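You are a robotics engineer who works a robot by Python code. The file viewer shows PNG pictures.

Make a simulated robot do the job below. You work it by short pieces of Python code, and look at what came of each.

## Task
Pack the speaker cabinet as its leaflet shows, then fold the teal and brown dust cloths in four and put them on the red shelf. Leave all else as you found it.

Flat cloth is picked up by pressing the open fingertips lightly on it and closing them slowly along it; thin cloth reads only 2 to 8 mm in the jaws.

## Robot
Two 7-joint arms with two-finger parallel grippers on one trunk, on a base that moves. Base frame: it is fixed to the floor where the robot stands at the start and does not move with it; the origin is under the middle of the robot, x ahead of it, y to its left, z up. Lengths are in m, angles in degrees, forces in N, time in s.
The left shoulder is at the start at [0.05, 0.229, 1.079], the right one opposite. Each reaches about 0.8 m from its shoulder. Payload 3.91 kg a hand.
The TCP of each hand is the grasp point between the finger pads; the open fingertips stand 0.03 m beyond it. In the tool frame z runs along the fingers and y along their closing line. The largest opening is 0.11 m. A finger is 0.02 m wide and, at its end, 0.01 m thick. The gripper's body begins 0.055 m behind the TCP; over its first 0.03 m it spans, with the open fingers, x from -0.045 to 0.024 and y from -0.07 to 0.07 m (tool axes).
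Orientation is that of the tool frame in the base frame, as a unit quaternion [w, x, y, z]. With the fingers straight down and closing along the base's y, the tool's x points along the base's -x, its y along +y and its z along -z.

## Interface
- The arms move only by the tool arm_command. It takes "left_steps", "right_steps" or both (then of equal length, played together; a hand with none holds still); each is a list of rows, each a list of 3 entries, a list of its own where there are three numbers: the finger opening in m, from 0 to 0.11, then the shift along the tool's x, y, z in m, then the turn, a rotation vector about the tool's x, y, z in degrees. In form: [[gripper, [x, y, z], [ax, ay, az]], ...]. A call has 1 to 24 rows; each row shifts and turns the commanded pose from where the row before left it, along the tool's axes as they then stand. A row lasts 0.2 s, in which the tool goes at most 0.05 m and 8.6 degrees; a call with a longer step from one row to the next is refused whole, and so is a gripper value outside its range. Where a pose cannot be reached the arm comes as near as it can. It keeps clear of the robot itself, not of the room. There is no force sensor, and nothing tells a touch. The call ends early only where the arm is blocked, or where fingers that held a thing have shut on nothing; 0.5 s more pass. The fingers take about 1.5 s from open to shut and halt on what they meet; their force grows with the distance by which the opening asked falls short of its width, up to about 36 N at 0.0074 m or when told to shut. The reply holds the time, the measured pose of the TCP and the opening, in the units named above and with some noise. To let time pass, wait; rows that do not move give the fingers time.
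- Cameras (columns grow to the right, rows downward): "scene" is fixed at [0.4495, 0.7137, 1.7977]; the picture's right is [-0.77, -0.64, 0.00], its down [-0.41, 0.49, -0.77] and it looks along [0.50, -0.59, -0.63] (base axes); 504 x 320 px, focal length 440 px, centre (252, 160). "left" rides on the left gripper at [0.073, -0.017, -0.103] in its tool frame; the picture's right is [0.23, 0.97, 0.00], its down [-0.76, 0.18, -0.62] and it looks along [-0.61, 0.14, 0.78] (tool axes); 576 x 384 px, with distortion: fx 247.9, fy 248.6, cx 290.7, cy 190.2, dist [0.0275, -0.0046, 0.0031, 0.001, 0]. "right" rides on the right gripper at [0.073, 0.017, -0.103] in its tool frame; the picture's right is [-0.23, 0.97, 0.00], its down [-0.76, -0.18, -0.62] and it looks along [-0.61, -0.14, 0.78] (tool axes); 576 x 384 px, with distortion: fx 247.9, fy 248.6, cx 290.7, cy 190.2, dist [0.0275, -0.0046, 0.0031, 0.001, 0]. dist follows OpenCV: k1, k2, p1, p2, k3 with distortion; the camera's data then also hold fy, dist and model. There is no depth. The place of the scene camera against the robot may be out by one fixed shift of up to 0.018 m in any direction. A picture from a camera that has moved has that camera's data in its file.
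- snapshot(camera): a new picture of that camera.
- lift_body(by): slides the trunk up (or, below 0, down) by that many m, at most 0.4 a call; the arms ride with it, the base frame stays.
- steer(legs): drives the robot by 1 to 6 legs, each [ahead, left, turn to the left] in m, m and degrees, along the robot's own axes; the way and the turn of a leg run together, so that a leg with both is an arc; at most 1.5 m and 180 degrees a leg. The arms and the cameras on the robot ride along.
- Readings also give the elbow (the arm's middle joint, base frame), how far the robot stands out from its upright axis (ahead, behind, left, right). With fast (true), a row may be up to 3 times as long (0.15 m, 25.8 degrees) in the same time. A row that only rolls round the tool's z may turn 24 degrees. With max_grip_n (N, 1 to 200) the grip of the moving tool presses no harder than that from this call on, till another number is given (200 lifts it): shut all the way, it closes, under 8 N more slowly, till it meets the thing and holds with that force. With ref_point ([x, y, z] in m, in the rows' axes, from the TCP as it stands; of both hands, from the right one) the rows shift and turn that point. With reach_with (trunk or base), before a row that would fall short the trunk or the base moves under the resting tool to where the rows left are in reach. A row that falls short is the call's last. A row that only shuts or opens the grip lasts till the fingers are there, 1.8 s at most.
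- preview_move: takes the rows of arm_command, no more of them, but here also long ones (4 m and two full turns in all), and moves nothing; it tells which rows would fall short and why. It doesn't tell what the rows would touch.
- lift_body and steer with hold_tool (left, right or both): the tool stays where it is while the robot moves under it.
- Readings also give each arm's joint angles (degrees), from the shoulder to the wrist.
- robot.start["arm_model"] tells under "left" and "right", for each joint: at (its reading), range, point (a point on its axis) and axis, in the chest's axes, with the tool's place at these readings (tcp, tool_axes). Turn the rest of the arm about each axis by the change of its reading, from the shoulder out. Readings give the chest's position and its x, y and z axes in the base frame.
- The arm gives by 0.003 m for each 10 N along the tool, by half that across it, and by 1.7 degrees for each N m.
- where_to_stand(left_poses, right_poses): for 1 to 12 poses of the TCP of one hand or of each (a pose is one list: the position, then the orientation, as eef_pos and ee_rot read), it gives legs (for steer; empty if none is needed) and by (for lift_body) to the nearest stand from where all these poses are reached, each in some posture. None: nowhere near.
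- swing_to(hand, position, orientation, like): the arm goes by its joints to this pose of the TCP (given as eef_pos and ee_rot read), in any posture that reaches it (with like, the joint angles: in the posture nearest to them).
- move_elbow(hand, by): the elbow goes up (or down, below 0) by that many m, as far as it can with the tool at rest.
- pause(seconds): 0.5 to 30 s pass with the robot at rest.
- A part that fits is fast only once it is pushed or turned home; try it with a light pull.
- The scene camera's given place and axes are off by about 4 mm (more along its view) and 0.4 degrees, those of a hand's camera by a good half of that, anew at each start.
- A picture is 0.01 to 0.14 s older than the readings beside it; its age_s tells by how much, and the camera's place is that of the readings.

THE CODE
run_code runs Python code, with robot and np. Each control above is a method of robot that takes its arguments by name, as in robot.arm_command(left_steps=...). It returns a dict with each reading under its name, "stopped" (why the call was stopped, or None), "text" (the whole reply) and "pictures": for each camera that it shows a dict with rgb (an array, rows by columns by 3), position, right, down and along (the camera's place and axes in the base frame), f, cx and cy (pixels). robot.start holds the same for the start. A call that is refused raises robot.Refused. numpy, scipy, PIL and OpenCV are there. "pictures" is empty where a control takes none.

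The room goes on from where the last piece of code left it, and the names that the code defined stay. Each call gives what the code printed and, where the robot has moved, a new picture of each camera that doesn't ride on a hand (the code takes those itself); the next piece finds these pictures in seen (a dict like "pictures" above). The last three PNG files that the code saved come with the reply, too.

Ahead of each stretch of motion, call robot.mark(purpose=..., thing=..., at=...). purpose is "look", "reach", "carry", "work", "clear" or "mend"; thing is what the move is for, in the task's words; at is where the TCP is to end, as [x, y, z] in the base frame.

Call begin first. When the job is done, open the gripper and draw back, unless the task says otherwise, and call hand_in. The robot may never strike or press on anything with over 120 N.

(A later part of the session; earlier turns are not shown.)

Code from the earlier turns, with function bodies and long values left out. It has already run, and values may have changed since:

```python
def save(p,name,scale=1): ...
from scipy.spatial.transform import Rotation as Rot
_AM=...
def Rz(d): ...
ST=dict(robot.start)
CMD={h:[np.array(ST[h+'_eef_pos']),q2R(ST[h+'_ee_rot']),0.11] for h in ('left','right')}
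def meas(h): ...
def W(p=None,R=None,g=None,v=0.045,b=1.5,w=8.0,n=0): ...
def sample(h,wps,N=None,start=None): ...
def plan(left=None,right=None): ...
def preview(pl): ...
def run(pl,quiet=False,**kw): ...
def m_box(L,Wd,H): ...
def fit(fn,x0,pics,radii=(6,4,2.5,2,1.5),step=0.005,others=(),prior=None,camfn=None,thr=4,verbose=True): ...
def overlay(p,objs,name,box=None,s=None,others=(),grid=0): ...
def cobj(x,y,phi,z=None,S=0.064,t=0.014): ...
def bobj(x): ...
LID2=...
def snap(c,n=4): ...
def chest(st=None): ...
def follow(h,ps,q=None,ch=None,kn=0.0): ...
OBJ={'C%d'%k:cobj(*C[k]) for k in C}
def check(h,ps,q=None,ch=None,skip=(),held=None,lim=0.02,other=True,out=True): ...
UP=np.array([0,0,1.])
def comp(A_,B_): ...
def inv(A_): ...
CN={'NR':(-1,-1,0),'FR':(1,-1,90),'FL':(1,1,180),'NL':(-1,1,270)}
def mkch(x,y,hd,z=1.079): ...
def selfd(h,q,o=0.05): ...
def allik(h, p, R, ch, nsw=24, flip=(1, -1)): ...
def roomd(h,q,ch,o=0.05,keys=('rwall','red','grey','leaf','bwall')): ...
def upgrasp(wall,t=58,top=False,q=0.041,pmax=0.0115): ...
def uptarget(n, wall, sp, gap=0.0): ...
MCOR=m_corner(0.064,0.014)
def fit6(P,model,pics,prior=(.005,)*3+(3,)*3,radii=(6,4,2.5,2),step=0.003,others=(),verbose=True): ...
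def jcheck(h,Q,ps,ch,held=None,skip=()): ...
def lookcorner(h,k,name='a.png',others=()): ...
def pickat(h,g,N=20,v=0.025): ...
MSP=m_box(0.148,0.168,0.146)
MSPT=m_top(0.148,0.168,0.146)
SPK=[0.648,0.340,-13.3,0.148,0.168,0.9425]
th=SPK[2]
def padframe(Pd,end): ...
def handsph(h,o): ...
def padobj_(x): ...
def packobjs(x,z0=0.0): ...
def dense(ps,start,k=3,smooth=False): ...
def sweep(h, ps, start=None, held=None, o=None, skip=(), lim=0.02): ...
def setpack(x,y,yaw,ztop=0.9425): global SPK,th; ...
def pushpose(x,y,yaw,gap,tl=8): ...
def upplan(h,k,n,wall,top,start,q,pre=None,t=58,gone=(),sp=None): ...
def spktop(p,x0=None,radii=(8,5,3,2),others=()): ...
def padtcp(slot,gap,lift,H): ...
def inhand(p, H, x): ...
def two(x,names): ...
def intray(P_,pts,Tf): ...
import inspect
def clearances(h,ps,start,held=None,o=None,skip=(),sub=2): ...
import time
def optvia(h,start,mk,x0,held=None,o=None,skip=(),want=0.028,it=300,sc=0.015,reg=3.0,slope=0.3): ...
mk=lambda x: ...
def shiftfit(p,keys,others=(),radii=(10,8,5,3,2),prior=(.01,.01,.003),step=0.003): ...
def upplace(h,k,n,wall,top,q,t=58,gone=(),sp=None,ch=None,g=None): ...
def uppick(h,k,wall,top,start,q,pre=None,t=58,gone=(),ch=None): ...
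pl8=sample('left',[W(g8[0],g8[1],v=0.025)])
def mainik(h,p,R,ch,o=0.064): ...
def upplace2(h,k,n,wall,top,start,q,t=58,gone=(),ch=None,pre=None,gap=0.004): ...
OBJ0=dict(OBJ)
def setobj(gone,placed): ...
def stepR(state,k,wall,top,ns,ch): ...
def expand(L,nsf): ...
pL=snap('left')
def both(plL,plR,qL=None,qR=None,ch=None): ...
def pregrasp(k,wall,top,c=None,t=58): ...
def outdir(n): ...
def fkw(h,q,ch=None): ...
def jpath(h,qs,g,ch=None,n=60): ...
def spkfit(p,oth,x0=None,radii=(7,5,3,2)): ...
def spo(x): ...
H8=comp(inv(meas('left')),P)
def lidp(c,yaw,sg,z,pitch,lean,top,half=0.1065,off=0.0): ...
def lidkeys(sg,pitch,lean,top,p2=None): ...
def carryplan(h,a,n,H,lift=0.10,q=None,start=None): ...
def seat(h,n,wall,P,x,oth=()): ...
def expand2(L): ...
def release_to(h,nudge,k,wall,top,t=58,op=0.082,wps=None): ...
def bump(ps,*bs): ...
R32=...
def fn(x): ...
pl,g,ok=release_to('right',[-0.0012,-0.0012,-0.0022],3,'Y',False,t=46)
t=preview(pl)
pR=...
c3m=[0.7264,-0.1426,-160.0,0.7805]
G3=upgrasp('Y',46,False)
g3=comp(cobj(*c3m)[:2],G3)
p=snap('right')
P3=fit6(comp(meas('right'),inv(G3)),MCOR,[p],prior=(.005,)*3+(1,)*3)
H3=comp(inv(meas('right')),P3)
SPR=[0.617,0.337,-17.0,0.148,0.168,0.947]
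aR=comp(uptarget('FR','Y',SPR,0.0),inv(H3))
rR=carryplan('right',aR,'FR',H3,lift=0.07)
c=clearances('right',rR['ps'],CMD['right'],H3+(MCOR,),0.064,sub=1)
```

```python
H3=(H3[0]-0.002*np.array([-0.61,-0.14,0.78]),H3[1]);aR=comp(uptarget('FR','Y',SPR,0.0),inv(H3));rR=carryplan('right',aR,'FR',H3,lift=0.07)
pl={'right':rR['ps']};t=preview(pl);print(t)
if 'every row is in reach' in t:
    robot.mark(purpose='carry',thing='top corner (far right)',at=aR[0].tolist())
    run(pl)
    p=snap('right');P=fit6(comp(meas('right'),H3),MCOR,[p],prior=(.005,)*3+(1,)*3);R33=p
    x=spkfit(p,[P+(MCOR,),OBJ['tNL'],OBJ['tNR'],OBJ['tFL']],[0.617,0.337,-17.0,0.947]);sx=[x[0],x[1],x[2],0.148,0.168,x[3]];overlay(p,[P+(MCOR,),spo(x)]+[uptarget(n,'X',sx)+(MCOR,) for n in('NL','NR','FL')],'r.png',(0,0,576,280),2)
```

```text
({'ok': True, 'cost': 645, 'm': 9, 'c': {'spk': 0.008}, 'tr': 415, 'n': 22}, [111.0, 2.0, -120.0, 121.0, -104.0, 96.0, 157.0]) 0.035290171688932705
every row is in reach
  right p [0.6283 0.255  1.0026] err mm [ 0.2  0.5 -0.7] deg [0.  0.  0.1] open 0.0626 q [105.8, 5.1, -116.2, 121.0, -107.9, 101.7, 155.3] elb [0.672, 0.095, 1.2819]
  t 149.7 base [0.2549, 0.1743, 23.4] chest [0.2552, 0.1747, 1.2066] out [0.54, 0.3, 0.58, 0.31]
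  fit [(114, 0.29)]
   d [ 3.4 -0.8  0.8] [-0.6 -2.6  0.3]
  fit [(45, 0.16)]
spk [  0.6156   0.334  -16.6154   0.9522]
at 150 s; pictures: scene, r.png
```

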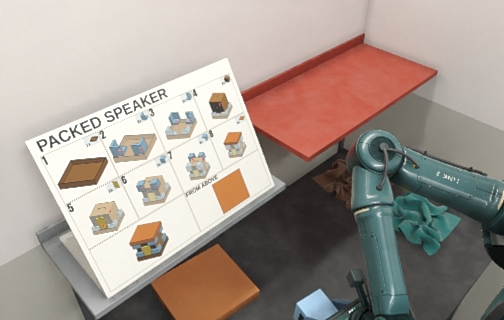

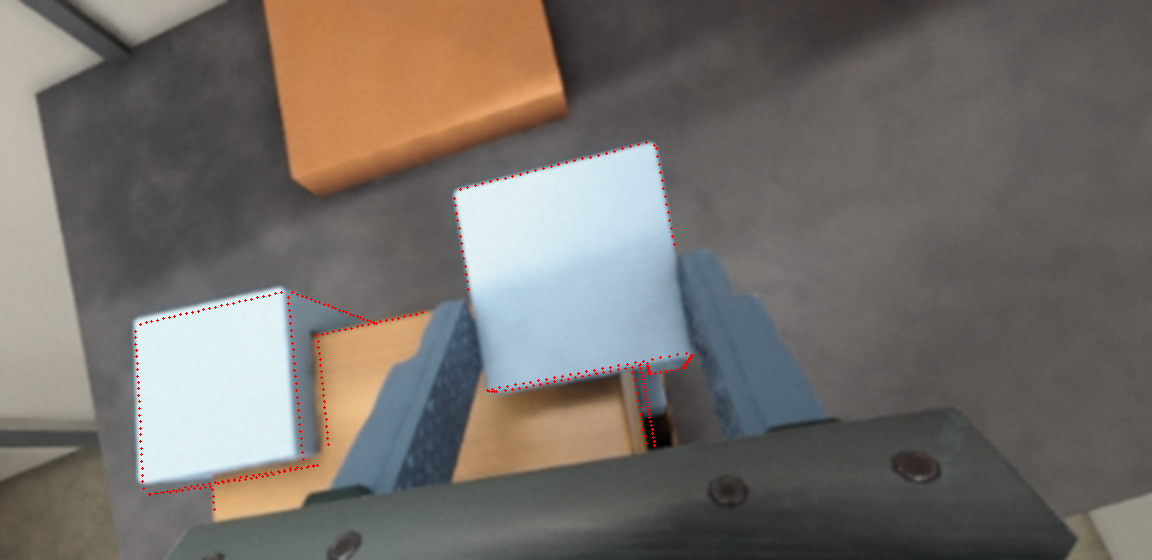

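```python
M=meas('right')
for pr in (3,10):
    P=fit6(comp(M,H3),MCOR,[R33],prior=(.006,)*3+(pr,)*3,radii=(8,6,4,2.5,2),step=0.002)
piv=M[0]+M[1]@[-0.008,0,0.028]
def fnr(x):
    Rr=Rot.from_rotvec(M[1][:,1]*np.radians(x[0])).as_matrix();P0=comp(M,H3);return [(piv+Rr@(P0[0]-piv)+M[1]@x[1:4],Rr@P0[1],MCOR)]
xr=fit(fnr,[0,0,0,0.],[R33],radii=(8,6,4,2.5,2),step=0.002,prior=[20,.002,.002,.002]);print(xr.round(4));Pr=fnr(xr)[0][:2]
print(Rot.from_matrix(Pr[1]@uptarget('FR','Y',SPR)[1].T).as_rotvec(degrees=True),Rot.from_matrix(P[1]@uptarget('FR','Y',SPR)[1].T).as_rotvec(degrees=True))
def fn(x):
    sx=[x[0],x[1],x[2],0.148,0.168,x[3]];T=uptarget('FL','X',sx)
    return [(np.array([x[0],x[1],x[3]-0.146]),Rz(x[2]),MSPT),(T[0]+Rz(x[2])@[x[4],x[5],0],T[1],MCOR)]
xx=fit(fn,[0.617,0.336,-16.8,0.949,0.001,0.001],[R33],radii=(6,4,3,2),step=0.002,prior=[.01,.01,1,.005,.0015,.0015],others=[Pr+(MCOR,)]);print(xx.round(4))
overlay(R33,[Pr+(MCOR,)]+fn(xx),'r.png',(60,60,360,265),5)
```

```text
fit [(214, 0.23)]
   d [1.2 0.1 5.9] [-6.2 -4.8 -0.9]
  fit [(214, 0.25)]
   d [1.  0.2 6.2] [-6.7 -6.  -0.9]
  fit [(197, 0.2)]
[ 7.9146e+00 -1.0000e-04 -1.0000e-04  4.4000e-03]
[-2.29018514 -7.54467412  0.08080679] [-6.66884885 -5.93789212 -0.80056113]
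  fit [(270, 0.37)]
[ 6.16700e-01  3.34300e-01 -1.72989e+01  9.48900e-01  2.10000e-03
  5.00000e-03]
at 150 s; pictures: r.png
```

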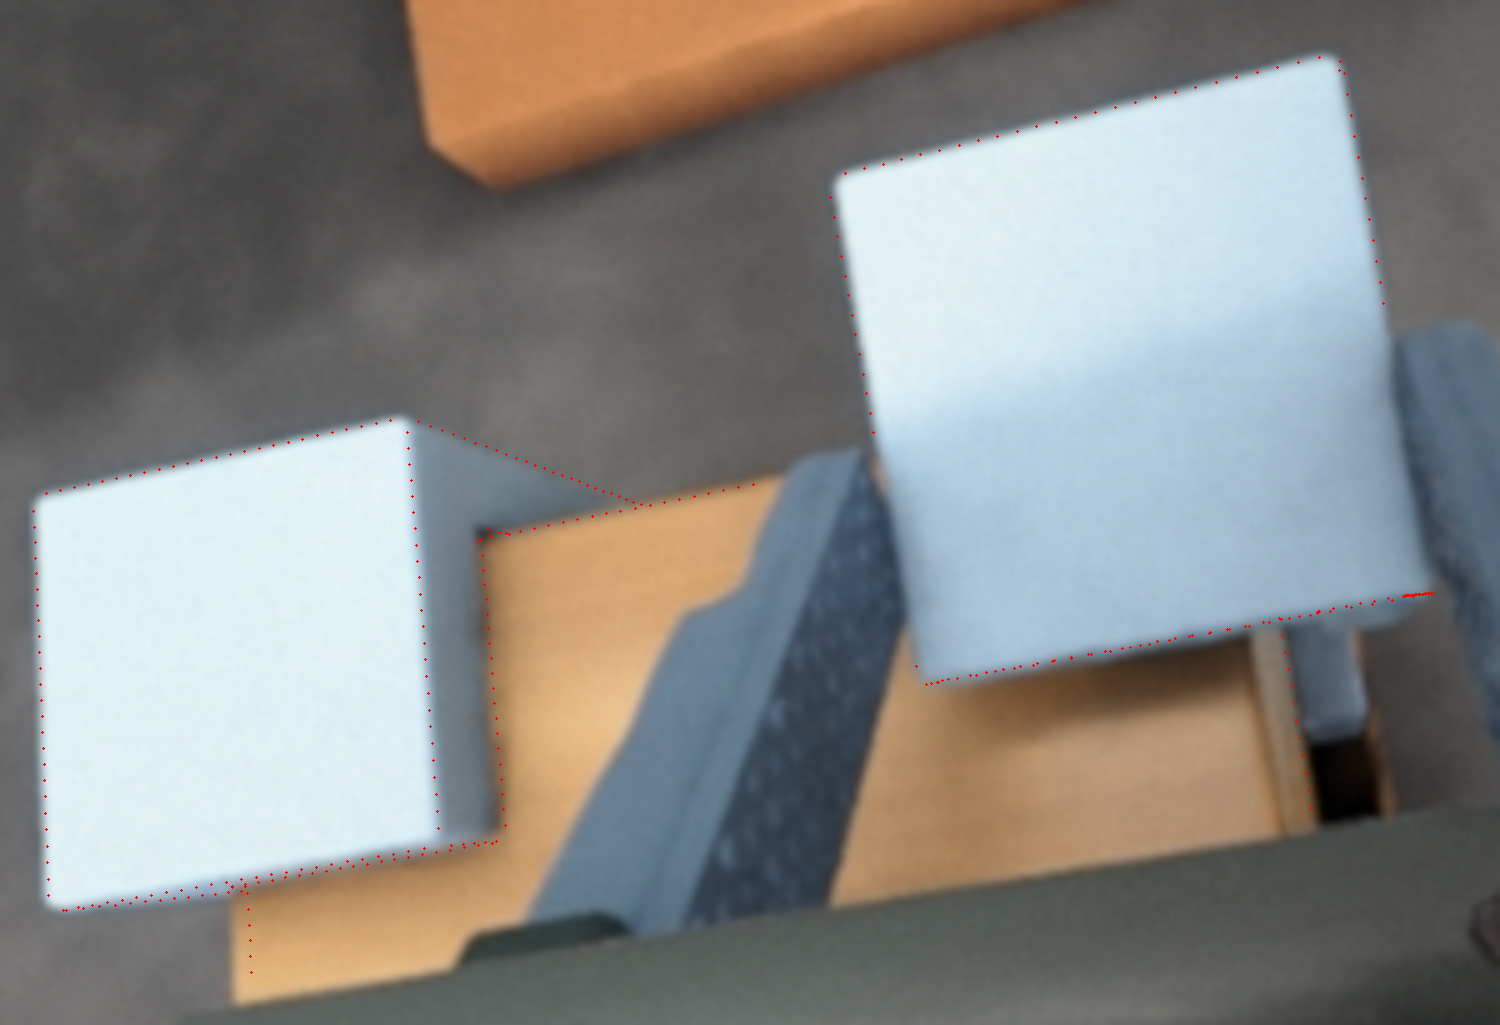

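```python
def fn(x):
    sx=[x[0],x[1],x[2],0.148,0.168,x[3]];T=uptarget('FL','X',sx)
    return [(np.array([x[0],x[1],x[3]-0.146]),Rz(x[2]),MSP),(T[0]+Rz(x[2])@[x[4],x[5],0],T[1],MCOR)]
xx=fit(fn,[0.6175,0.3372,-17.0,0.948,0.001,0.002],[R33],radii=(2.5,2,1.5),step=0.002,prior=[.01,.01,1,.004,.0015,.0015],others=[Pr+(MCOR,)]);print(xx.round(4))
overlay(R33,[Pr+(MCOR,)]+fn(xx),'r.png',(60,60,360,265),5)
H=comp(inv(M),Pr);a=comp(uptarget('FR','Y',[xx[0],xx[1],xx[2],0.148,0.168,xx[3]],0.0),inv(H));print(a[0]-M[0],Rot.from_matrix(a[1]@M[1].T).as_rotvec(degrees=True))
print('tip corner in corner frame',comp(inv(Pr),(M[0]+M[1]@[-0.01,0,0.03],M[1]))[0],comp(inv(Pr),(M[0]+M[1]@[0.01,0,0.03],M[1]))[0])
ps=sample('right',[W(a[0]+0.008*UP+0.003*outdir('FR'),a[1],v=0.01,w=4,b=0.5),W(a[0],v=0.005)]);sweep('right',ps,held=H+(MCOR,),o=0.064);check('right',ps);print(preview({'right':ps}))
```

```text
fit [(293, 0.38)]
[ 6.18400e-01  3.38300e-01 -1.70578e+01  9.47800e-01  2.30000e-03
  1.60000e-03]
[-0.00384864  0.01164398 -0.01523295] [ 2.29399396  7.54351823 -0.13856423]
tip corner in corner frame [0.03114262 0.00442958 0.05106192] [ 0.03116963 -0.00762881  0.0351059 ]
  sweep right 4 {('spk', 'held'): (-0.0026, 4.0), ('padF', 'held'): (0.0089, 4.0)}
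  right n 4 ikerr 0.0000 margin [62. 28. 30. 24. 59. 19. 18.] qend [ 106.    6. -117.  119. -105.   93.  153.] {('spk', 'finger'): (0.0146, 3)}
every row is in reach
at 150 s; pictures: scene, r.png
```

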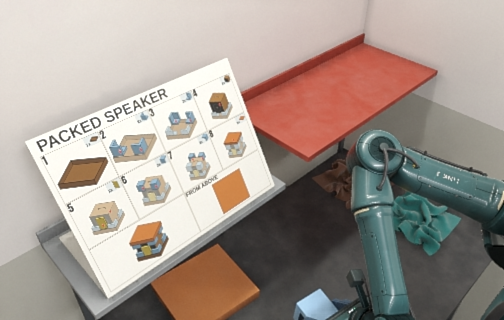

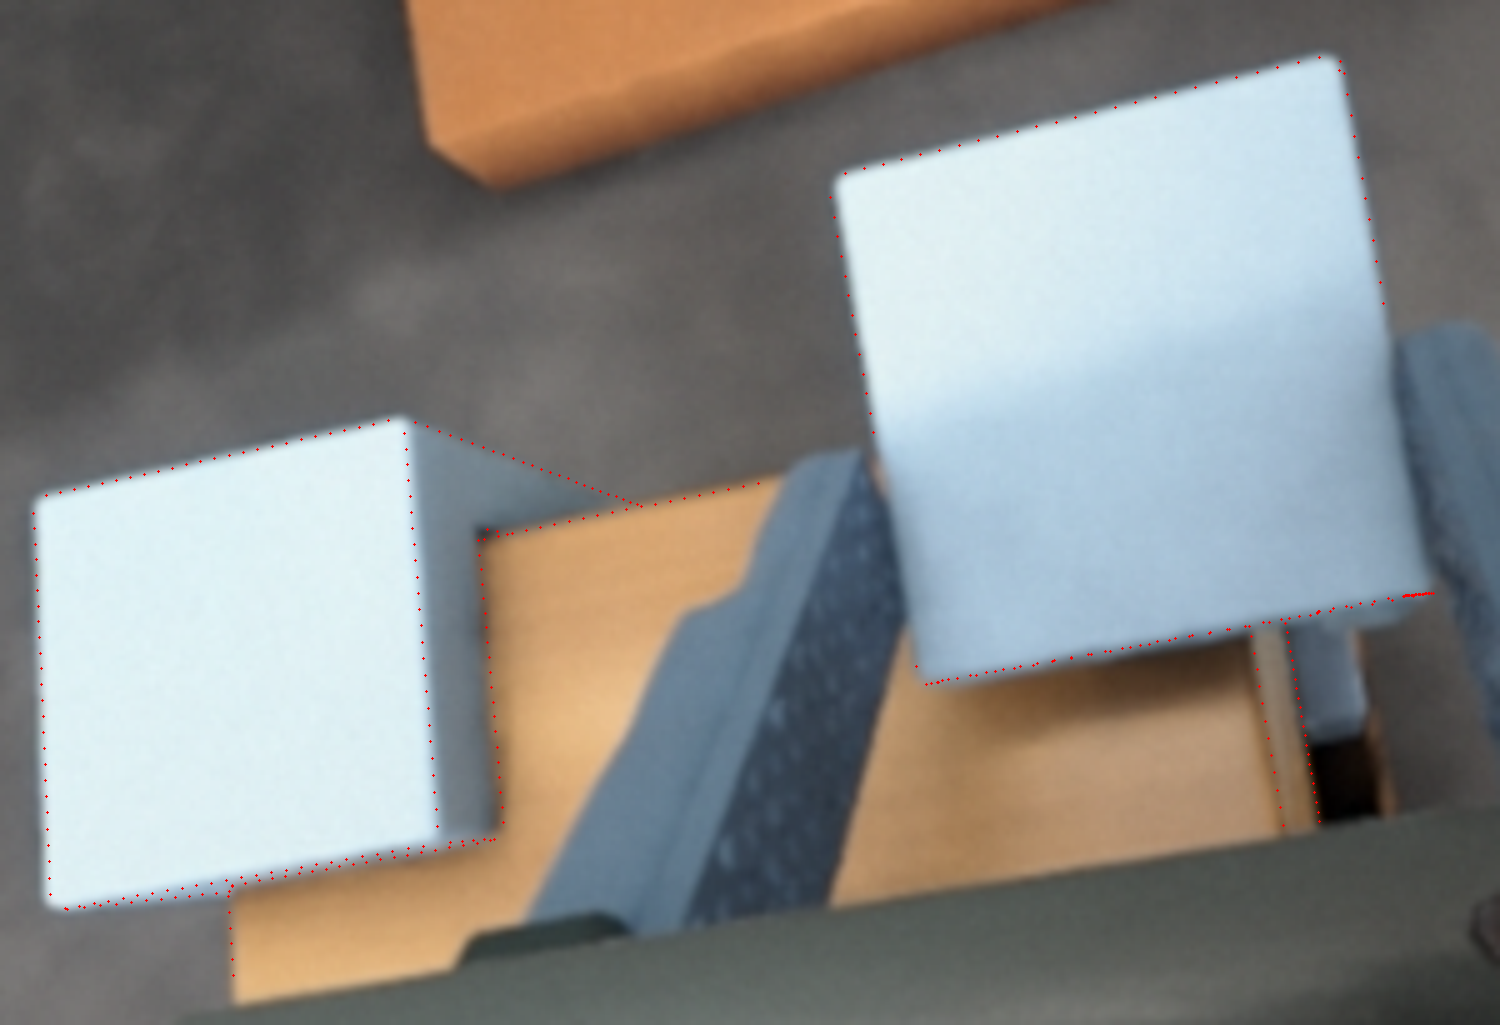

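```python
xr=fit(lambda x:fnr([4.0]+list(x)),[0,0,0.002],[R33],radii=(5,3,2),step=0.002,prior=[.003,.002,.003]);print(xr.round(4));Pr=fnr([4.0]+list(xr))[0][:2]
overlay(R33,[Pr+(MCOR,)],'r.png',(210,60,360,210),6)
H=comp(inv(M),Pr);a=comp(uptarget('FR','Y',[xx[0],xx[1],xx[2],0.148,0.168,xx[3]],0.0),inv(H));print(a[0]-M[0],Rot.from_matrix(a[1]@M[1].T).as_rotvec(degrees=True))
ps=sample('right',[W(a[0]+0.007*UP+0.002*outdir('FR'),a[1],v=0.01,w=4,b=0.5),W(a[0],v=0.005)]);t=preview({'right':ps});print(t)
if 'every row is in reach' in t:
    run({'right':ps});p=snap('right');P=fit6(comp(meas('right'),H),MCOR,[p],prior=(.004,)*3+(0.5,)*3)
    x2=fit(fn,xx,[p],radii=(2.5,2,1.5),step=0.002,prior=[.01,.01,1,.004,.0015,.0015],others=[P+(MCOR,)]);print(x2.round(4),'apex rel',(Rz(-x2[2])@(P[0]-np.r_[x2[:2],x2[3]])).round(4))
    overlay(p,[P+(MCOR,)]+fn(x2),'a.png',(40,60,360,265),4)
```

```text
fit [(177, 0.32)]
[ 0.0011 -0.0001  0.0035]
[-0.0062205   0.01237854 -0.01765331] [ 1.14561548  3.80114578 -0.12546127]
every row is in reach
  right p [0.6227 0.2664 0.9848] err mm [ 0.6 -1.  -0.1] deg [-0.1 -0.1 -0.4] open 0.0626 q [103.0, 4.5, -115.8, 118.1, -108.0, 99.3, 154.6] elb [0.6741, 0.0999, 1.268]
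  t 150.8 base [0.2549, 0.1743, 23.4] chest [0.2554, 0.1746, 1.2066] out [0.54, 0.3, 0.58, 0.3]
  fit [(119, 0.25)]
   d [0.1 0.4 0.8] [-0.1 -0.4  0.1]
  fit [(303, 0.38)]
[ 6.17200e-01  3.38400e-01 -1.77289e+01  9.47700e-01  2.00000e-03
  1.80000e-03] apex rel [ 0.0909 -0.0975  0.015 ]
at 151 s; pictures: scene, r.png, a.png
```

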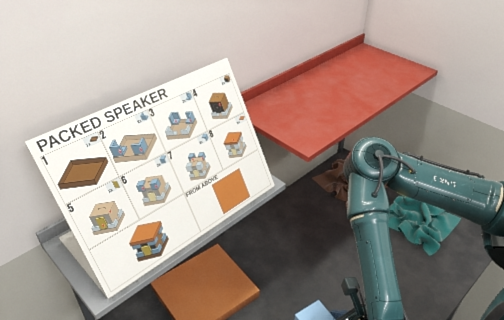

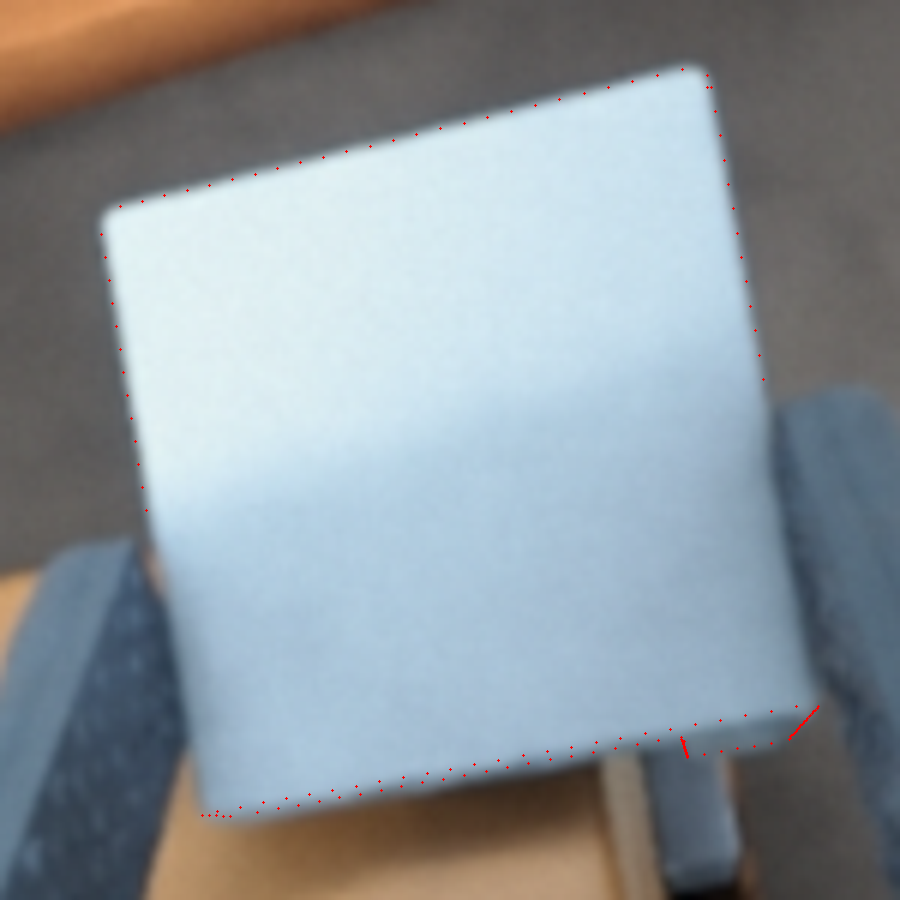

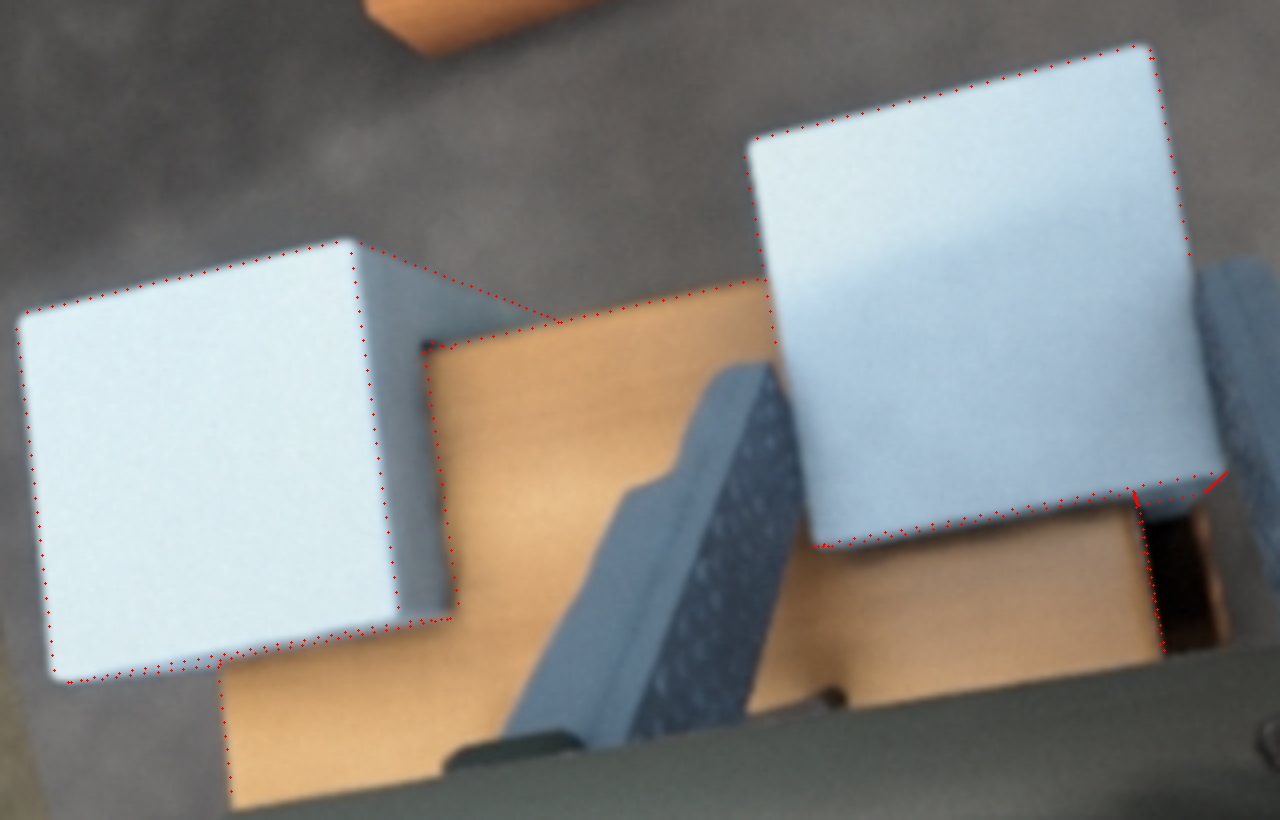

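```python
setpack(0.6155,0.3365,-17.0,0.9445);OBJ0.update({k:OBJ[k] for k in('spk','handle','tray','NL','NR','FL','FR')});setobj((),('NL','NR','FL','FR'))
def lidc(n=10):
    c=np.array(LID2[:2]);e=np.array(SPK[:2]);K=[(0,0.792,-12.4),(0.15,0.81,-13),(0.30,0.86,-14),(0.38,0.92,-15),(0.44,0.985,-16),(0.6,0.995,-17),(0.8,0.995,-17),(1,0.985,-17),(1,0.95,-17)]
    return [(c+(e-c)*f,z,y) for f,z,y in K]
def lidscore(h,sg,ch_,pitch,lean,top=True):
    ps=[lidp(c,y,sg,z,pitch,lean,top)+(0.0,) for c,z,y in lidc()];lo,hi=_AM[h]['rng'].T;best=(-99,None)
    sols=[(m,q) for m,q in allik(h,ps[0][0],ps[0][1],ch_,nsw=12,flip=(1,)) if q[1]<112 and roomd(h,q,ch_,0.0)>0.02 and abs(q[4])<120]
    for m,q in sorted(sols,key=lambda s:-s[0])[:2]:
        ps2=dense(ps[1:],ps[0],2,False);Q,E=follow(h,ps2,q,ch_)
        if E.max()>0.002: continue
        sc_=min(np.minimum(Q-lo,hi-Q).min(),np.abs(Q[:,5]).min(),min(roomd(h,q_,ch_,0.0) for q_ in Q[::3])*600,min(selfd(h,q_,0.0) for q_ in Q[-6::2])*500+5)
        if sc_>best[0]: best=(sc_,Q)
    return best
t0=time.time()
for (x_,y_,hd,z) in ((0.255,0.175,3,1.05),(0.22,0.18,3,1.05),(0.22,0.18,8,1.05),(0.22,0.18,-2,1.05),(0.24,0.18,3,1.0),(0.24,0.18,3,1.1)):
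    ch_=mkch(x_,y_,hd,z)
    for h,sg,opts in(('left',1,((30,10),(30,20),(38,20),(38,30),(45,30))),('right',-1,((20,10),(20,20),(30,10),(30,20),(38,10)))):
        print((x_,y_,hd,z),h[0],' '.join('p%d/l%d:%d'%(p_,l_,max(-1,lidscore(h,sg,ch_,p_,l_)[0])) for p_,l_ in opts))
print(time.time()-t0)
```

```text
(0.255, 0.175, 3, 1.05) l p30/l10:-1 p30/l20:-1 p38/l20:4 p38/l30:-1 p45/l30:-1
(0.255, 0.175, 3, 1.05) r p20/l10:12 p20/l20:13 p30/l10:20 p30/l20:12 p38/l10:13
(0.22, 0.18, 3, 1.05) l p30/l10:-1 p30/l20:-1 p38/l20:-1 p38/l30:-1 p45/l30:-1
(0.22, 0.18, 3, 1.05) r p20/l10:-1 p20/l20:13 p30/l10:21 p30/l20:15 p38/l10:20
(0.22, 0.18, 8, 1.05) l p30/l10:-1 p30/l20:-1 p38/l20:-1 p38/l30:-1 p45/l30:-1
(0.22, 0.18, 8, 1.05) r p20/l10:12 p20/l20:13 p30/l10:19 p30/l20:12 p38/l10:17
(0.22, 0.18, -2, 1.05) l p30/l10:-1 p30/l20:-1 p38/l20:-1 p38/l30:-1 p45/l30:-1
(0.22, 0.18, -2, 1.05) r p20/l10:-1 p20/l20:-1 p30/l10:17 p30/l20:19 p38/l10:20
(0.24, 0.18, 3, 1.0) l p30/l10:-1 p30/l20:-1 p38/l20:-1 p38/l30:-1 p45/l30:-1
(0.24, 0.18, 3, 1.0) r p20/l10:12 p20/l20:13 p30/l10:23 p30/l20:16 p38/l10:21
(0.24, 0.18, 3, 1.1) l p30/l10:-1 p30/l20:-1 p38/l20:-1 p38/l30:-1 p45/l30:-1
(0.24, 0.18, 3, 1.1) r p20/l10:12 p20/l20:13 p30/l10:18 p30/l20:11 p38/l10:17
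0.9898021221160889
at 151 s; pictures: none, as the robot has not moved
```

```python
lo,hi=_AM['left']['rng'].T
for (x_,y_,hd,z) in ((0.255,0.175,0,1.05),(0.255,0.175,-8,1.05),(0.29,0.18,-3,1.05)):
  ch_=mkch(x_,y_,hd,z);print((x_,y_,hd,z))
  for p_,l_ in ((20,15),(30,15),(30,30),(45,15),(45,30),(45,45),(60,30),(60,45)):
    ps=[lidp(c,y,1,z_,p_,l_,True)+(0.0,) for c,z_,y in lidc()];sols=allik('left',ps[0][0],ps[0][1],ch_,nsw=24);out=[]
    for m,q in sols:
        if q[1]>112 or m<5 or roomd('left',q,ch_,0.0)<0.02: continue
        Q,E=follow('left',dense(ps[1:],ps[0],2,False),q,ch_)
        if E.max()<0.002: out.append((round(min(np.minimum(Q-lo,hi-Q).min(),np.abs(Q[:,5]).min())),round(min(roomd('left',q_,ch_,0.0) for q_ in Q[::2]),3),round(min(selfd('left',q_,0.0) for q_ in Q[::2]),3),Q[0].round().astype(int).tolist(),Q[-1].round().astype(int).tolist()))
    print('  ',p_,l_,len(sols),max(out) if out else None)
```

```text
(0.255, 0.175, 0, 1.05)
   20 15 0 None
   30 15 36 (16, np.float64(-0.008), np.float64(0.161), [84, 29, -92, 45, -73, 54, -7], [110, 88, -92, 128, -76, 70, 21])
   30 30 0 None
   45 15 34 (8, np.float64(0.032), np.float64(0.18), [80, 39, -91, 62, -80, 34, -4], [104, 99, -91, 136, -83, 53, 15])
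   45 30 34 (18, np.float64(0.014), np.float64(0.17), [84, 34, -106, 44, -27, 43, -46], [136, 100, -124, 126, -63, 58, -6])
   45 45 0 None
   60 30 34 (14, np.float64(0.049), np.float64(0.18), [80, 39, -104, 53, -9, 31, -72], [135, 110, -127, 130, -64, 47, -20])
   60 45 0 None
(0.255, 0.175, -8, 1.05)
   20 15 36 (17, np.float64(-0.03), np.float64(0.177), [85, 37, -90, 45, -75, 65, -4], [109, 94, -86, 127, -72, 84, 24])
   30 15 32 (11, np.float64(-0.008), np.float64(0.192), [82, 46, -89, 60, -79, 52, 0], [105, 102, -84, 133, -75, 74, 20])
   30 30 35 (20, np.float64(-0.017), np.float64(0.185), [87, 41, -106, 43, -39, 56, -29], [128, 104, -109, 124, -63, 76, 6])
   45 15 30 (4, np.float64(0.032), np.float64(0.196), [103, 48, -133, 73, -48, 17, -13], [142, 117, -115, 140, -86, 74, 14])
   45 30 34 (14, np.float64(0.014), np.float64(0.201), [85, 50, -106, 58, -31, 38, -42], [129, 115, -110, 130, -66, 67, -5])
   45 45 0 None
   60 30 35 (11, np.float64(0.049), np.float64(0.208), [79, 55, -103, 65, -10, 26, -72], [134, 127, -117, 133, -67, 59, -18])
   60 45 0 None
(0.29, 0.18, -3, 1.05)
   20 15 31 (13, np.float64(-0.03), np.float64(0.174), [85, 36, -90, 54, -78, 64, 2], [107, 90, -85, 131, -71, 82, 27])
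   30 15 30 (7, np.float64(-0.008), np.float64(0.176), [103, 38, -128, 66, -51, 36, -4], [147, 100, -122, 137, -77, 80, 24])
   30 30 35 (16, np.float64(-0.017), np.float64(0.183), [81, 41, -89, 52, -57, 56, -20], [103, 100, -88, 128, -59, 69, 5])
   45 15 26 None
   45 30 34 (10, np.float64(0.014), np.float64(0.192), [96, 44, -126, 65, -12, 31, -52], [143, 115, -122, 134, -69, 70, -1])
   45 45 34 (20, np.float64(0.006), np.float64(0.181), [80, 40, -103, 43, -15, 57, -58], [118, 107, -110, 124, -44, 63, -24])
   60 30 35 (7, np.float64(0.049), np.float64(0.189), [81, 52, -105, 71, -10, 22, -72], [135, 125, -120, 137, -67, 58, -18])
   60 45 34 (18, np.float64(0.03), np.float64(0.188), [76, 44, -101, 49, -3, 50, -80], [113, 113, -111, 126, -37, 54, -45])
at 151 s; pictures: none, as the robot has not moved
```

```python
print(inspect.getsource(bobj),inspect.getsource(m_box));ps_=snap('scene')
def lidobj(x): return (np.array([x[0],x[1],x[6]]),Rz(x[2]),m_box(x[3],x[4],x[5]))
for nm,pics,z0 in (('scene',[ps_],0.778),('L',[pL],0.774),('L8',[pl8],0.774),('R32',[R32],0.783),('R33',[R33],0.781)):
    x=fit(lambda x:[lidobj(x)],list(LID2[:5])+[0.026,z0],pics,radii=(6,4,3,2),step=0.004,prior=[.01,.01,2,.002,.002,.01,.002],others=[comp(pL['tool'],H8)+(MCOR,)] if nm=='L' else ());print(nm,x.round(4))
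    if nm in('L','R33'): overlay(pics[0],[lidobj(x)],nm+'.png',(300,0,500,160) if nm=='L' else (110,0,310,110),5)
```

```text
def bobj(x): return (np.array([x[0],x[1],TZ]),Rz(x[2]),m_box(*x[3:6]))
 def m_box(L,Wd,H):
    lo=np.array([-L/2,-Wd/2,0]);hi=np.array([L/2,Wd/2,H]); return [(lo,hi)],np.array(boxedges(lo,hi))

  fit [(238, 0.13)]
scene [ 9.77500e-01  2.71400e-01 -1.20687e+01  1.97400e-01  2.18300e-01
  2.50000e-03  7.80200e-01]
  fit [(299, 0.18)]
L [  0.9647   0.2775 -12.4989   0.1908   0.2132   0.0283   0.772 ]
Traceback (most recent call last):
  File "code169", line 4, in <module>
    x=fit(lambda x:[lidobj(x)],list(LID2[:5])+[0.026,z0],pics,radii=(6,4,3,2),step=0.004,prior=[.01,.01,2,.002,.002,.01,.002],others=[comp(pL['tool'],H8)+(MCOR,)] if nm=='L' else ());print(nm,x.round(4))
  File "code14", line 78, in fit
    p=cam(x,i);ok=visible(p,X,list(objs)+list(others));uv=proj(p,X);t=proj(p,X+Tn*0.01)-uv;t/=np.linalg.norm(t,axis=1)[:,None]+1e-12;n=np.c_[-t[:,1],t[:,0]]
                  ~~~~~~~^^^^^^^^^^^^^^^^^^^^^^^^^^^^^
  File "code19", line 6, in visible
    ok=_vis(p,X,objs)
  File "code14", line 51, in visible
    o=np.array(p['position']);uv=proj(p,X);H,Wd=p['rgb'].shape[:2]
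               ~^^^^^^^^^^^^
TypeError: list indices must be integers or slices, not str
at 151 s; pictures: L.png
```

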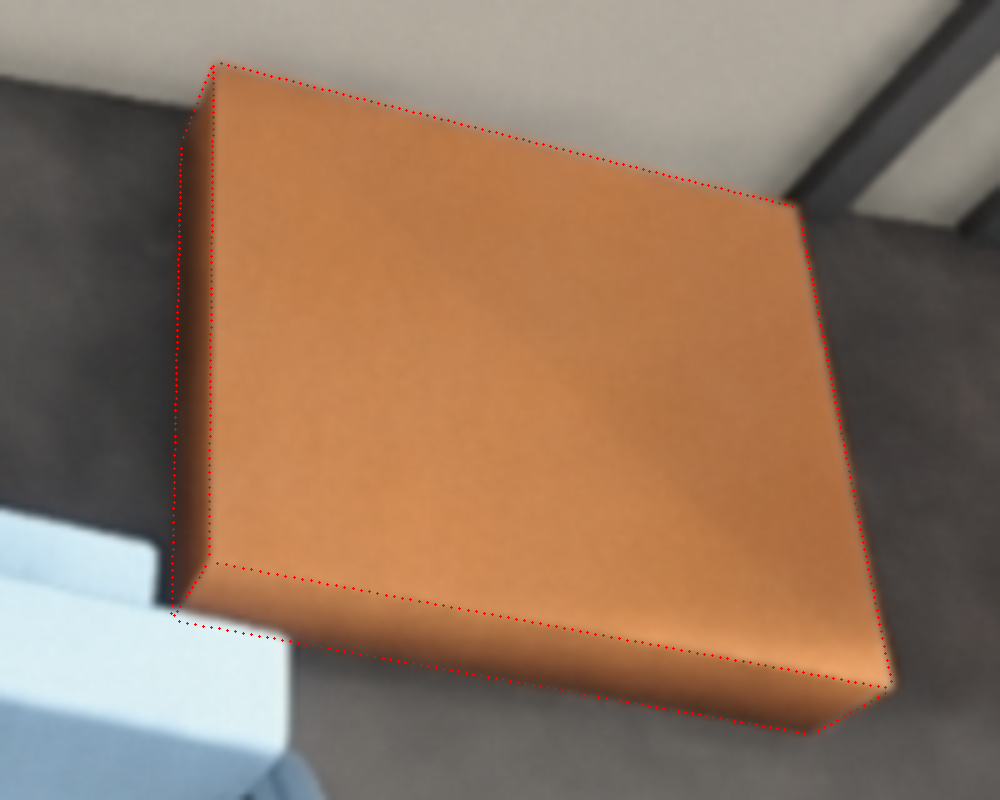

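```python
LID=[0.9665,0.2785,-12.4,0.192,0.213,0.029];OBJ0['lid']=bobj(LID);setobj((),('NL','NR','FL','FR'))
def pk(xp,yp): return np.array(SPK[:2])+(Rz(th)@[xp,yp,0])[:2]
def lidc():
    return [(np.array(LID[:2]),0.792,LID[2]),(pk(0.325,0.035),0.812,-12.5),(pk(0.255,0.0),0.865,-13),(pk(0.222,-0.015),0.93,-14),(pk(0.208,-0.018),0.985,-15),(pk(0.15,-0.012),0.997,-16),(pk(0.03,0),0.992,th),(pk(0,0),0.982,th),(pk(0,0),0.95,th)]
def ride(p,R,ch0,ch1): Rr=ch1[1]@ch0[1].T;return ch1[0]+Rr@(p-ch0[0]),Rr@R
ch0=chest()
for (hd,z) in ((0,1.08),(0,1.04),(5,1.06),(-4,1.06)):
  ch1=mkch(0.255,0.175,hd,z);print(hd,z)
  for h,sg,opts in(('left',1,((45,30),(50,30),(55,35))),('right',-1,((25,12),(32,12),(38,12),(32,20)))):
    lo,hi=_AM[h]['rng'].T
    for p_,l_ in opts:
        q=np.array(ST[h+'_joint angles']);K=[lidp(c,y,sg,z_,p_,l_,True)+(0.0,) for c,z_,y in lidc()]
        if h=='right':
            s_=ride(np.array([0.69,0.11,z-0.13]),K[0][1],ch1,ch0);ps=sample(h,[W(CMD[h][0]-0.04*CMD[h][1][:,2]+0.03*UP,b=2),W(s_[0],s_[1],0.0)]);Q,E=follow(h,ps,q,ch0);q=Q[-1]
        else: s_=CMD[h][:2]
        s1=ride(s_[0],s_[1],ch0,ch1)+(0.0,);pre=K[0][0]+Rz(LID[2])@[-0.02,sg*0.02,0.03]
        ps=sample(h,[W(pre,K[0][1],b=2),W(K[0][0],v=0.02)],start=s1);Q1,E1=follow(h,ps,q,ch1);c1_=jcheck(h,Q1,ps,ch1,None,('table','lid'))
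        ps2=dense(K[1:],K[0],3,False);Q2,E2=follow(h,ps2,Q1[-1],ch1);c2_=jcheck(h,Q2,ps2,ch1,None,('table','lid'))
        print('  ',h[0],p_,l_,'e %.3f %.3f'%(E1.max(),E2.max()),'m',round(np.minimum(Q1-lo,hi-Q1).min()),round(np.minimum(Q2-lo,hi-Q2).min()),'j6',round(np.abs(Q2[:,5]).min()),Q2[0].round().astype(int).tolist(),Q2[-1].round().astype(int).tolist(),{k:v for k,v in c1_.items() if v<0.03},{k:v for k,v in c2_.items() if v<0.04 and k[0]!='t' and k!='spk'})
```

```text
0 1.08
   l 45 30 e 0.000 0.000 m 11 17 j6 29 [77, 26, -97, 30, -32, 48, -50] [126, 100, -122, 127, -64, 52, -10] {'spk': 0.016, 'tNL': -0.004, 'tFL': 0.024} {'grey': 0.018, 'leaf': 0.031}
   l 50 30 e 0.000 0.000 m 23 16 j6 24 [75, 30, -93, 36, -31, 42, -54] [125, 103, -122, 128, -64, 48, -15] {'tNL': 0.014} {'grey': 0.03}
   l 55 35 e 0.003 0.000 m 4 19 j6 27 [72, 26, -88, 26, -24, 50, -68] [112, 103, -114, 125, -49, 43, -33] {'spk': -0.003, 'tNL': -0.024, 'tFL': 0.015} {'grey': 0.036}
   r 25 12 e 0.000 0.000 m 24 20 j6 52 [89, 4, -109, 51, -96, 52, 63] [124, 5, -99, 124, -91, 75, 134] {} {'red': 0.029, 'grey': 0.027}
   r 32 12 e 0.000 0.000 m 26 18 j6 47 [91, 5, -115, 59, -105, 47, 76] [126, 1, -100, 126, -96, 78, 140] {} {'self': 0.03}
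   r 38 12 e 0.000 0.000 m 24 17 j6 45 [93, 5, -120, 64, -115, 45, 88] [128, -3, -101, 127, -99, 81, 144] {} {'self': 0.012}
   r 32 20 e 0.000 0.000 m 24 12 j6 38 [91, 10, -115, 63, -104, 38, 74] [127, 5, -102, 132, -104, 72, 143] {} {'self': 0.026}
0 1.04
   l 45 30 e 0.000 0.000 m 24 18 j6 32 [82, 30, -99, 37, -34, 47, -44] [131, 99, -118, 126, -62, 58, -6] {'tNL': 0.009} {'grey': 0.018, 'leaf': 0.031}
   l 50 30 e 0.000 0.000 m 24 16 j6 27 [80, 33, -96, 42, -33, 41, -48] [130, 102, -118, 128, -62, 54, -10] {'tNL': 0.018} {'grey': 0.03}
   l 55 35 e 0.000 0.000 m 23 19 j6 29 [77, 31, -91, 36, -25, 47, -61] [119, 103, -112, 125, -51, 49, -25] {'spk': 0.028, 'tNL': 0.004} {'grey': 0.036}
   r 25 12 e 0.000 0.000 m 26 22 j6 55 [93, 5, -108, 53, -94, 55, 63] [129, 7, -96, 122, -84, 76, 129] {} {'red': 0.029, 'grey': 0.027}
   r 32 12 e 0.000 0.000 m 27 20 j6 51 [95, 6, -113, 61, -103, 51, 74] [132, 3, -97, 124, -88, 78, 134] {} {'self': 0.03}
   r 38 12 e 0.000 0.000 m 25 19 j6 48 [97, 7, -118, 66, -111, 48, 85] [134, 0, -98, 125, -92, 80, 138] {} {'self': 0.012}
   r 32 20 e 0.000 0.000 m 24 14 j6 42 [95, 11, -113, 65, -101, 42, 72] [133, 8, -99, 130, -95, 71, 137] {} {'self': 0.026}
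5 1.06
   l 45 30 e 0.012 0.002 m 3 6 j6 33 [78, 10, -94, 8, -33, 58, -54] [122, 89, -117, 123, -58, 49, -11] {'spk': -0.008, 'tNL': -0.026, 'tFL': 0.009} {'grey': 0.018, 'leaf': 0.031}
   l 50 30 e 0.005 0.000 m 10 19 j6 28 [77, 18, -92, 22, -33, 49, -55] [121, 92, -118, 125, -58, 44, -16] {'spk': 0.0, 'tNL': -0.02, 'tFL': 0.025} {'grey': 0.03}
   l 55 35 e 0.013 0.004 m 13 1 j6 30 [75, 10, -87, 3, -26, 60, -70] [110, 93, -111, 122, -46, 42, -32] {'spk': 0.004, 'tNL': -0.018} {'grey': 0.036}
   r 25 12 e 0.000 0.000 m 26 18 j6 53 [93, 13, -111, 61, -97, 53, 70] [127, 10, -99, 126, -87, 77, 135] {} {'red': 0.029, 'grey': 0.027}
   r 32 12 e 0.000 0.000 m 22 16 j6 49 [96, 14, -116, 68, -107, 49, 81] [130, 5, -100, 128, -91, 79, 140] {} {'self': 0.033}
   r 38 12 e 0.000 0.000 m 20 15 j6 47 [97, 13, -121, 73, -116, 47, 92] [132, 2, -100, 129, -94, 82, 145] {} {'self': 0.016}
   r 32 20 e 0.000 0.000 m 20 10 j6 39 [96, 18, -117, 72, -106, 39, 80] [132, 10, -102, 134, -98, 72, 144] {} {'self': 0.026}
-4 1.06
   l 45 30 e 0.000 0.000 m 24 16 j6 29 [81, 38, -100, 44, -32, 42, -45] [132, 109, -119, 128, -66, 62, -6] {'tNL': 0.025} {'grey': 0.018, 'leaf': 0.031}
   l 50 30 e 0.000 0.000 m 24 14 j6 24 [78, 40, -97, 48, -31, 38, -50] [132, 112, -119, 130, -66, 58, -10] {} {'grey': 0.03}
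   l 55 35 e 0.000 0.000 m 24 17 j6 26 [74, 39, -92, 42, -22, 43, -64] [119, 111, -113, 127, -54, 51, -26] {'tNL': 0.017} {'grey': 0.036}
   r 25 12 e 0.000 0.000 m 17 20 j6 55 [89, -3, -106, 43, -94, 55, 57] [125, 3, -96, 120, -89, 76, 129] {} {'red': 0.029, 'grey': 0.027}
   r 32 12 e 0.000 0.000 m 20 22 j6 49 [91, -1, -112, 53, -102, 49, 70] [128, -1, -97, 122, -93, 77, 134] {} {'self': 0.027}
   r 38 12 e 0.000 0.000 m 21 19 j6 46 [93, 0, -117, 59, -111, 46, 81] [130, -4, -98, 124, -96, 80, 139] {} {'self': 0.009}
   r 32 20 e 0.000 0.000 m 25 15 j6 40 [92, 4, -112, 58, -100, 40, 67] [130, 4, -100, 129, -100, 69, 138] {} {'self': 0.025}
at 151 s; pictures: none, as the robot has not moved
```

```python
ch0=chest();ch1=mkch(0.255,0.175,-5,1.08);LP={'left':(1,50,28),'right':(-1,30,12)}
def lidh(h,c,z,yaw,off=0.0): sg,p_,l_=LP[h];return lidp(c,yaw,sg,z,p_,l_,True,off=off)
RL=lidh('left',LID,0.792,LID[2])[1];RR=lidh('right',LID,0.792,LID[2])[1]
sL=ride(np.array([0.755,0.535,0.965]),lidp(LID,LID[2],1,0.79,38,20,True)[1],ch1,ch0);sR=ride(np.array([0.665,0.06,0.945]),RR,ch1,ch0);print(sL[0],sR[0])
p0=CMD['right'][0]-0.0005*UP+Rz(th)@[-0.0005,0,0];R0_=CMD['right'][1]
psR=[(p0,R0_,0.082)]
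rest=plan(right=[W(p0-0.03*R0_[:,2]+0.035*UP,g=0.082,b=1.5,v=0.03),W(sR[0],sR[1],0.03,v=0.03)],left=[W(sL[0],sL[1],0.0)])
print([round(x[2],3) for x in rest['right']])
pl={'right':psR+rest['right'],'left':[tuple(CMD['left'])]+rest['left']}
sweep('right',rest['right'],start=psR[0],lim=0.03);check('right',rest['right']);check('left',rest['left']);t=preview(pl);print(t)
```

```text
[0.52342196 0.72939615 1.09175026] [0.67063977 0.26891272 1.07157762]
[0.082, 0.082, 0.03, 0.03, 0.03, 0.03, 0.03, 0.03]
  sweep right 8 {('spk', 'finger'): (0.0211, 0.3), ('handle', 'finger'): (0.0269, 0.3), ('tFR', 'finger'): (0.0118, 0.3)}
  right n 8 ikerr 0.0001 margin [53. 26. 33. 14. 53. 16. 17.] qend [ 117.   35. -112.  129. -110.   65.  104.] {}
  left n 8 ikerr 0.0000 margin [ 43.  57.  23.  39.  93.  56. 166.] qend [ 127.   90. -123.  105.  -70.   56.   -5.] {}
every row is in reach
at 151 s; pictures: scene
```

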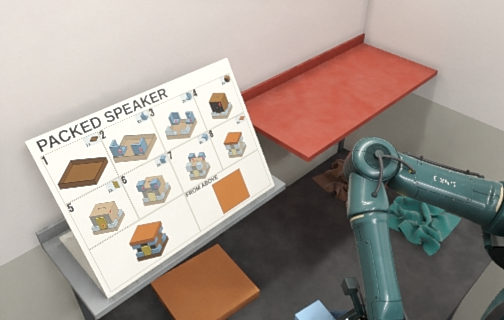

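```python
pl['right'][0]=(CMD['right'][0],CMD['right'][1],0.082)
pl['right']=[(a,b,0.082 if i<5 else 0.0) for i,(a,b,c) in enumerate(pl['right'])]
robot.mark(purpose='clear',thing='top corner (far right)',at=sR[0].tolist())
run(pl);pR=snap('right');save(pR,'r.png',2);pL2=snap('left');save(pL2,'l.png',2)
```

```text
right p [0.6703 0.2688 1.0709] err mm [-0.3 -0.1 -0.7] deg [ 0.3 -0.2 -0.1] open 0.0465 q [113.7, 36.0, -109.2, 129.3, -111.4, 67.8, 103.9] elb [0.6809, -0.0719, 1.3069]
  left p [0.524  0.7293 1.0925] err mm [ 0.6 -0.1  0.7] deg [ 0.2 -0.1 -0. ] open 0.0199 q [125.8, 89.4, -121.4, 104.7, -70.3, 55.6, -4.4] elb [0.1071, 0.698, 1.2111]
  t 153.6 base [0.2549, 0.1743, 23.4] chest [0.2552, 0.1749, 1.2077] out [0.5, 0.3, 0.59, 0.46]
at 155 s; pictures: scene, r.png, l.png
```

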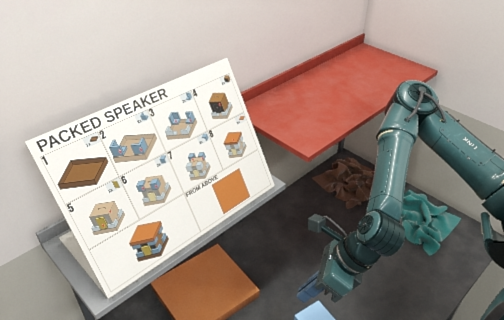

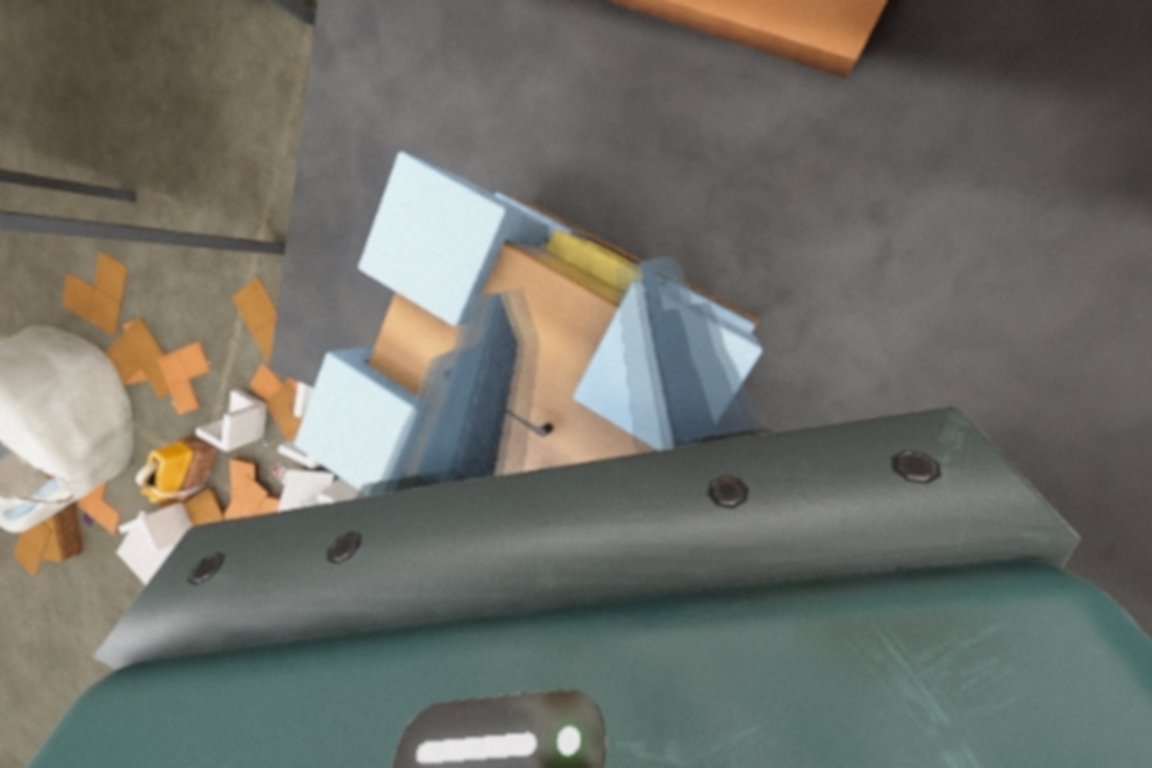

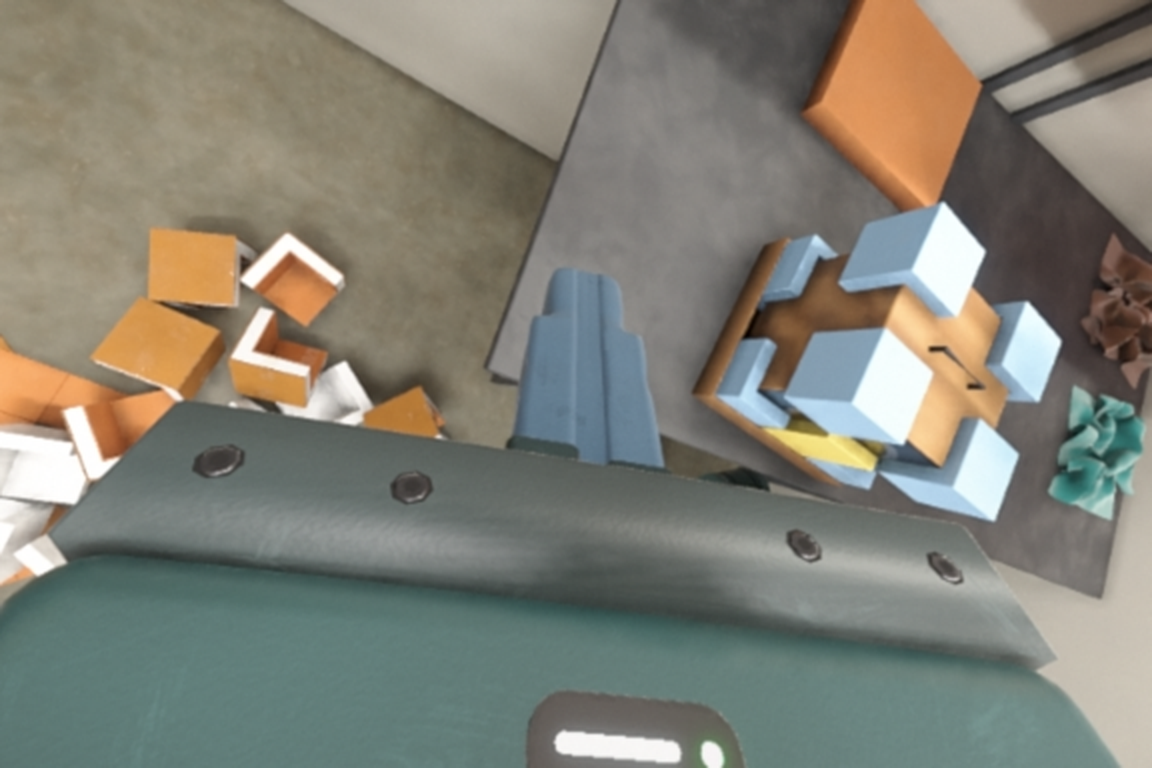

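```python
pR=snap('right');pL2=snap('left');R34=pR;L21=pL2
def tops(x):
    out=[]
    for i,n in enumerate(('NL','NR','FL','FR')):
        T=uptarget(n,'X',[x[0],x[1],x[2],0.148,0.168,x[3]]);sx,sy,_=CN[n];e=x[4+3*i:7+3*i]
        out.append((T[0]+Rz(x[2])@[sx*e[0],sy*e[1],0],Rz(e[2])@T[1],MCOR))
    return out
def topfit(p,x0,radii=(7,5,3,2,1.5)):
    f=lambda x:tops(x)+[(np.array([x[0],x[1],x[3]-0.146]),Rz(x[2]),MSPT)]
    x=fit(f,list(x0)+[0.001,0.001,0]*4,[p],radii=radii,step=0.003,prior=[.01,.01,2,.006]+[.003,.003,2]*4);print(x[:4].round(4),(x[4:].reshape(4,3)*[1e3,1e3,1]).round(1).tolist());return x,f(x)
xl,o=topfit(L21,[0.6145,0.3375,-16.8,0.941]);overlay(L21,o,'l.png',(330,80,560,280),5)
xr,o=topfit(R34,[0.617,0.337,-17,0.948]);overlay(R34,o,'r.png',(130,60,400,260),5)
```

```text
fit [(759, 0.23)]
[  0.6166   0.3407 -17.2532   0.9423] [[0.2, 0.4, -0.2], [0.9, 3.4, -0.4], [2.6, 0.5, -0.4], [2.9, 2.6, -0.0]]
  fit [(267, 0.28)]
[  0.6162   0.3399 -17.4697   0.951 ] [[1.8, 3.1, 0.1], [1.0, 1.0, 0.0], [2.4, 1.7, 0.0], [0.9, 0.7, 0.1]]
at 155 s; pictures: l.png, r.png
```

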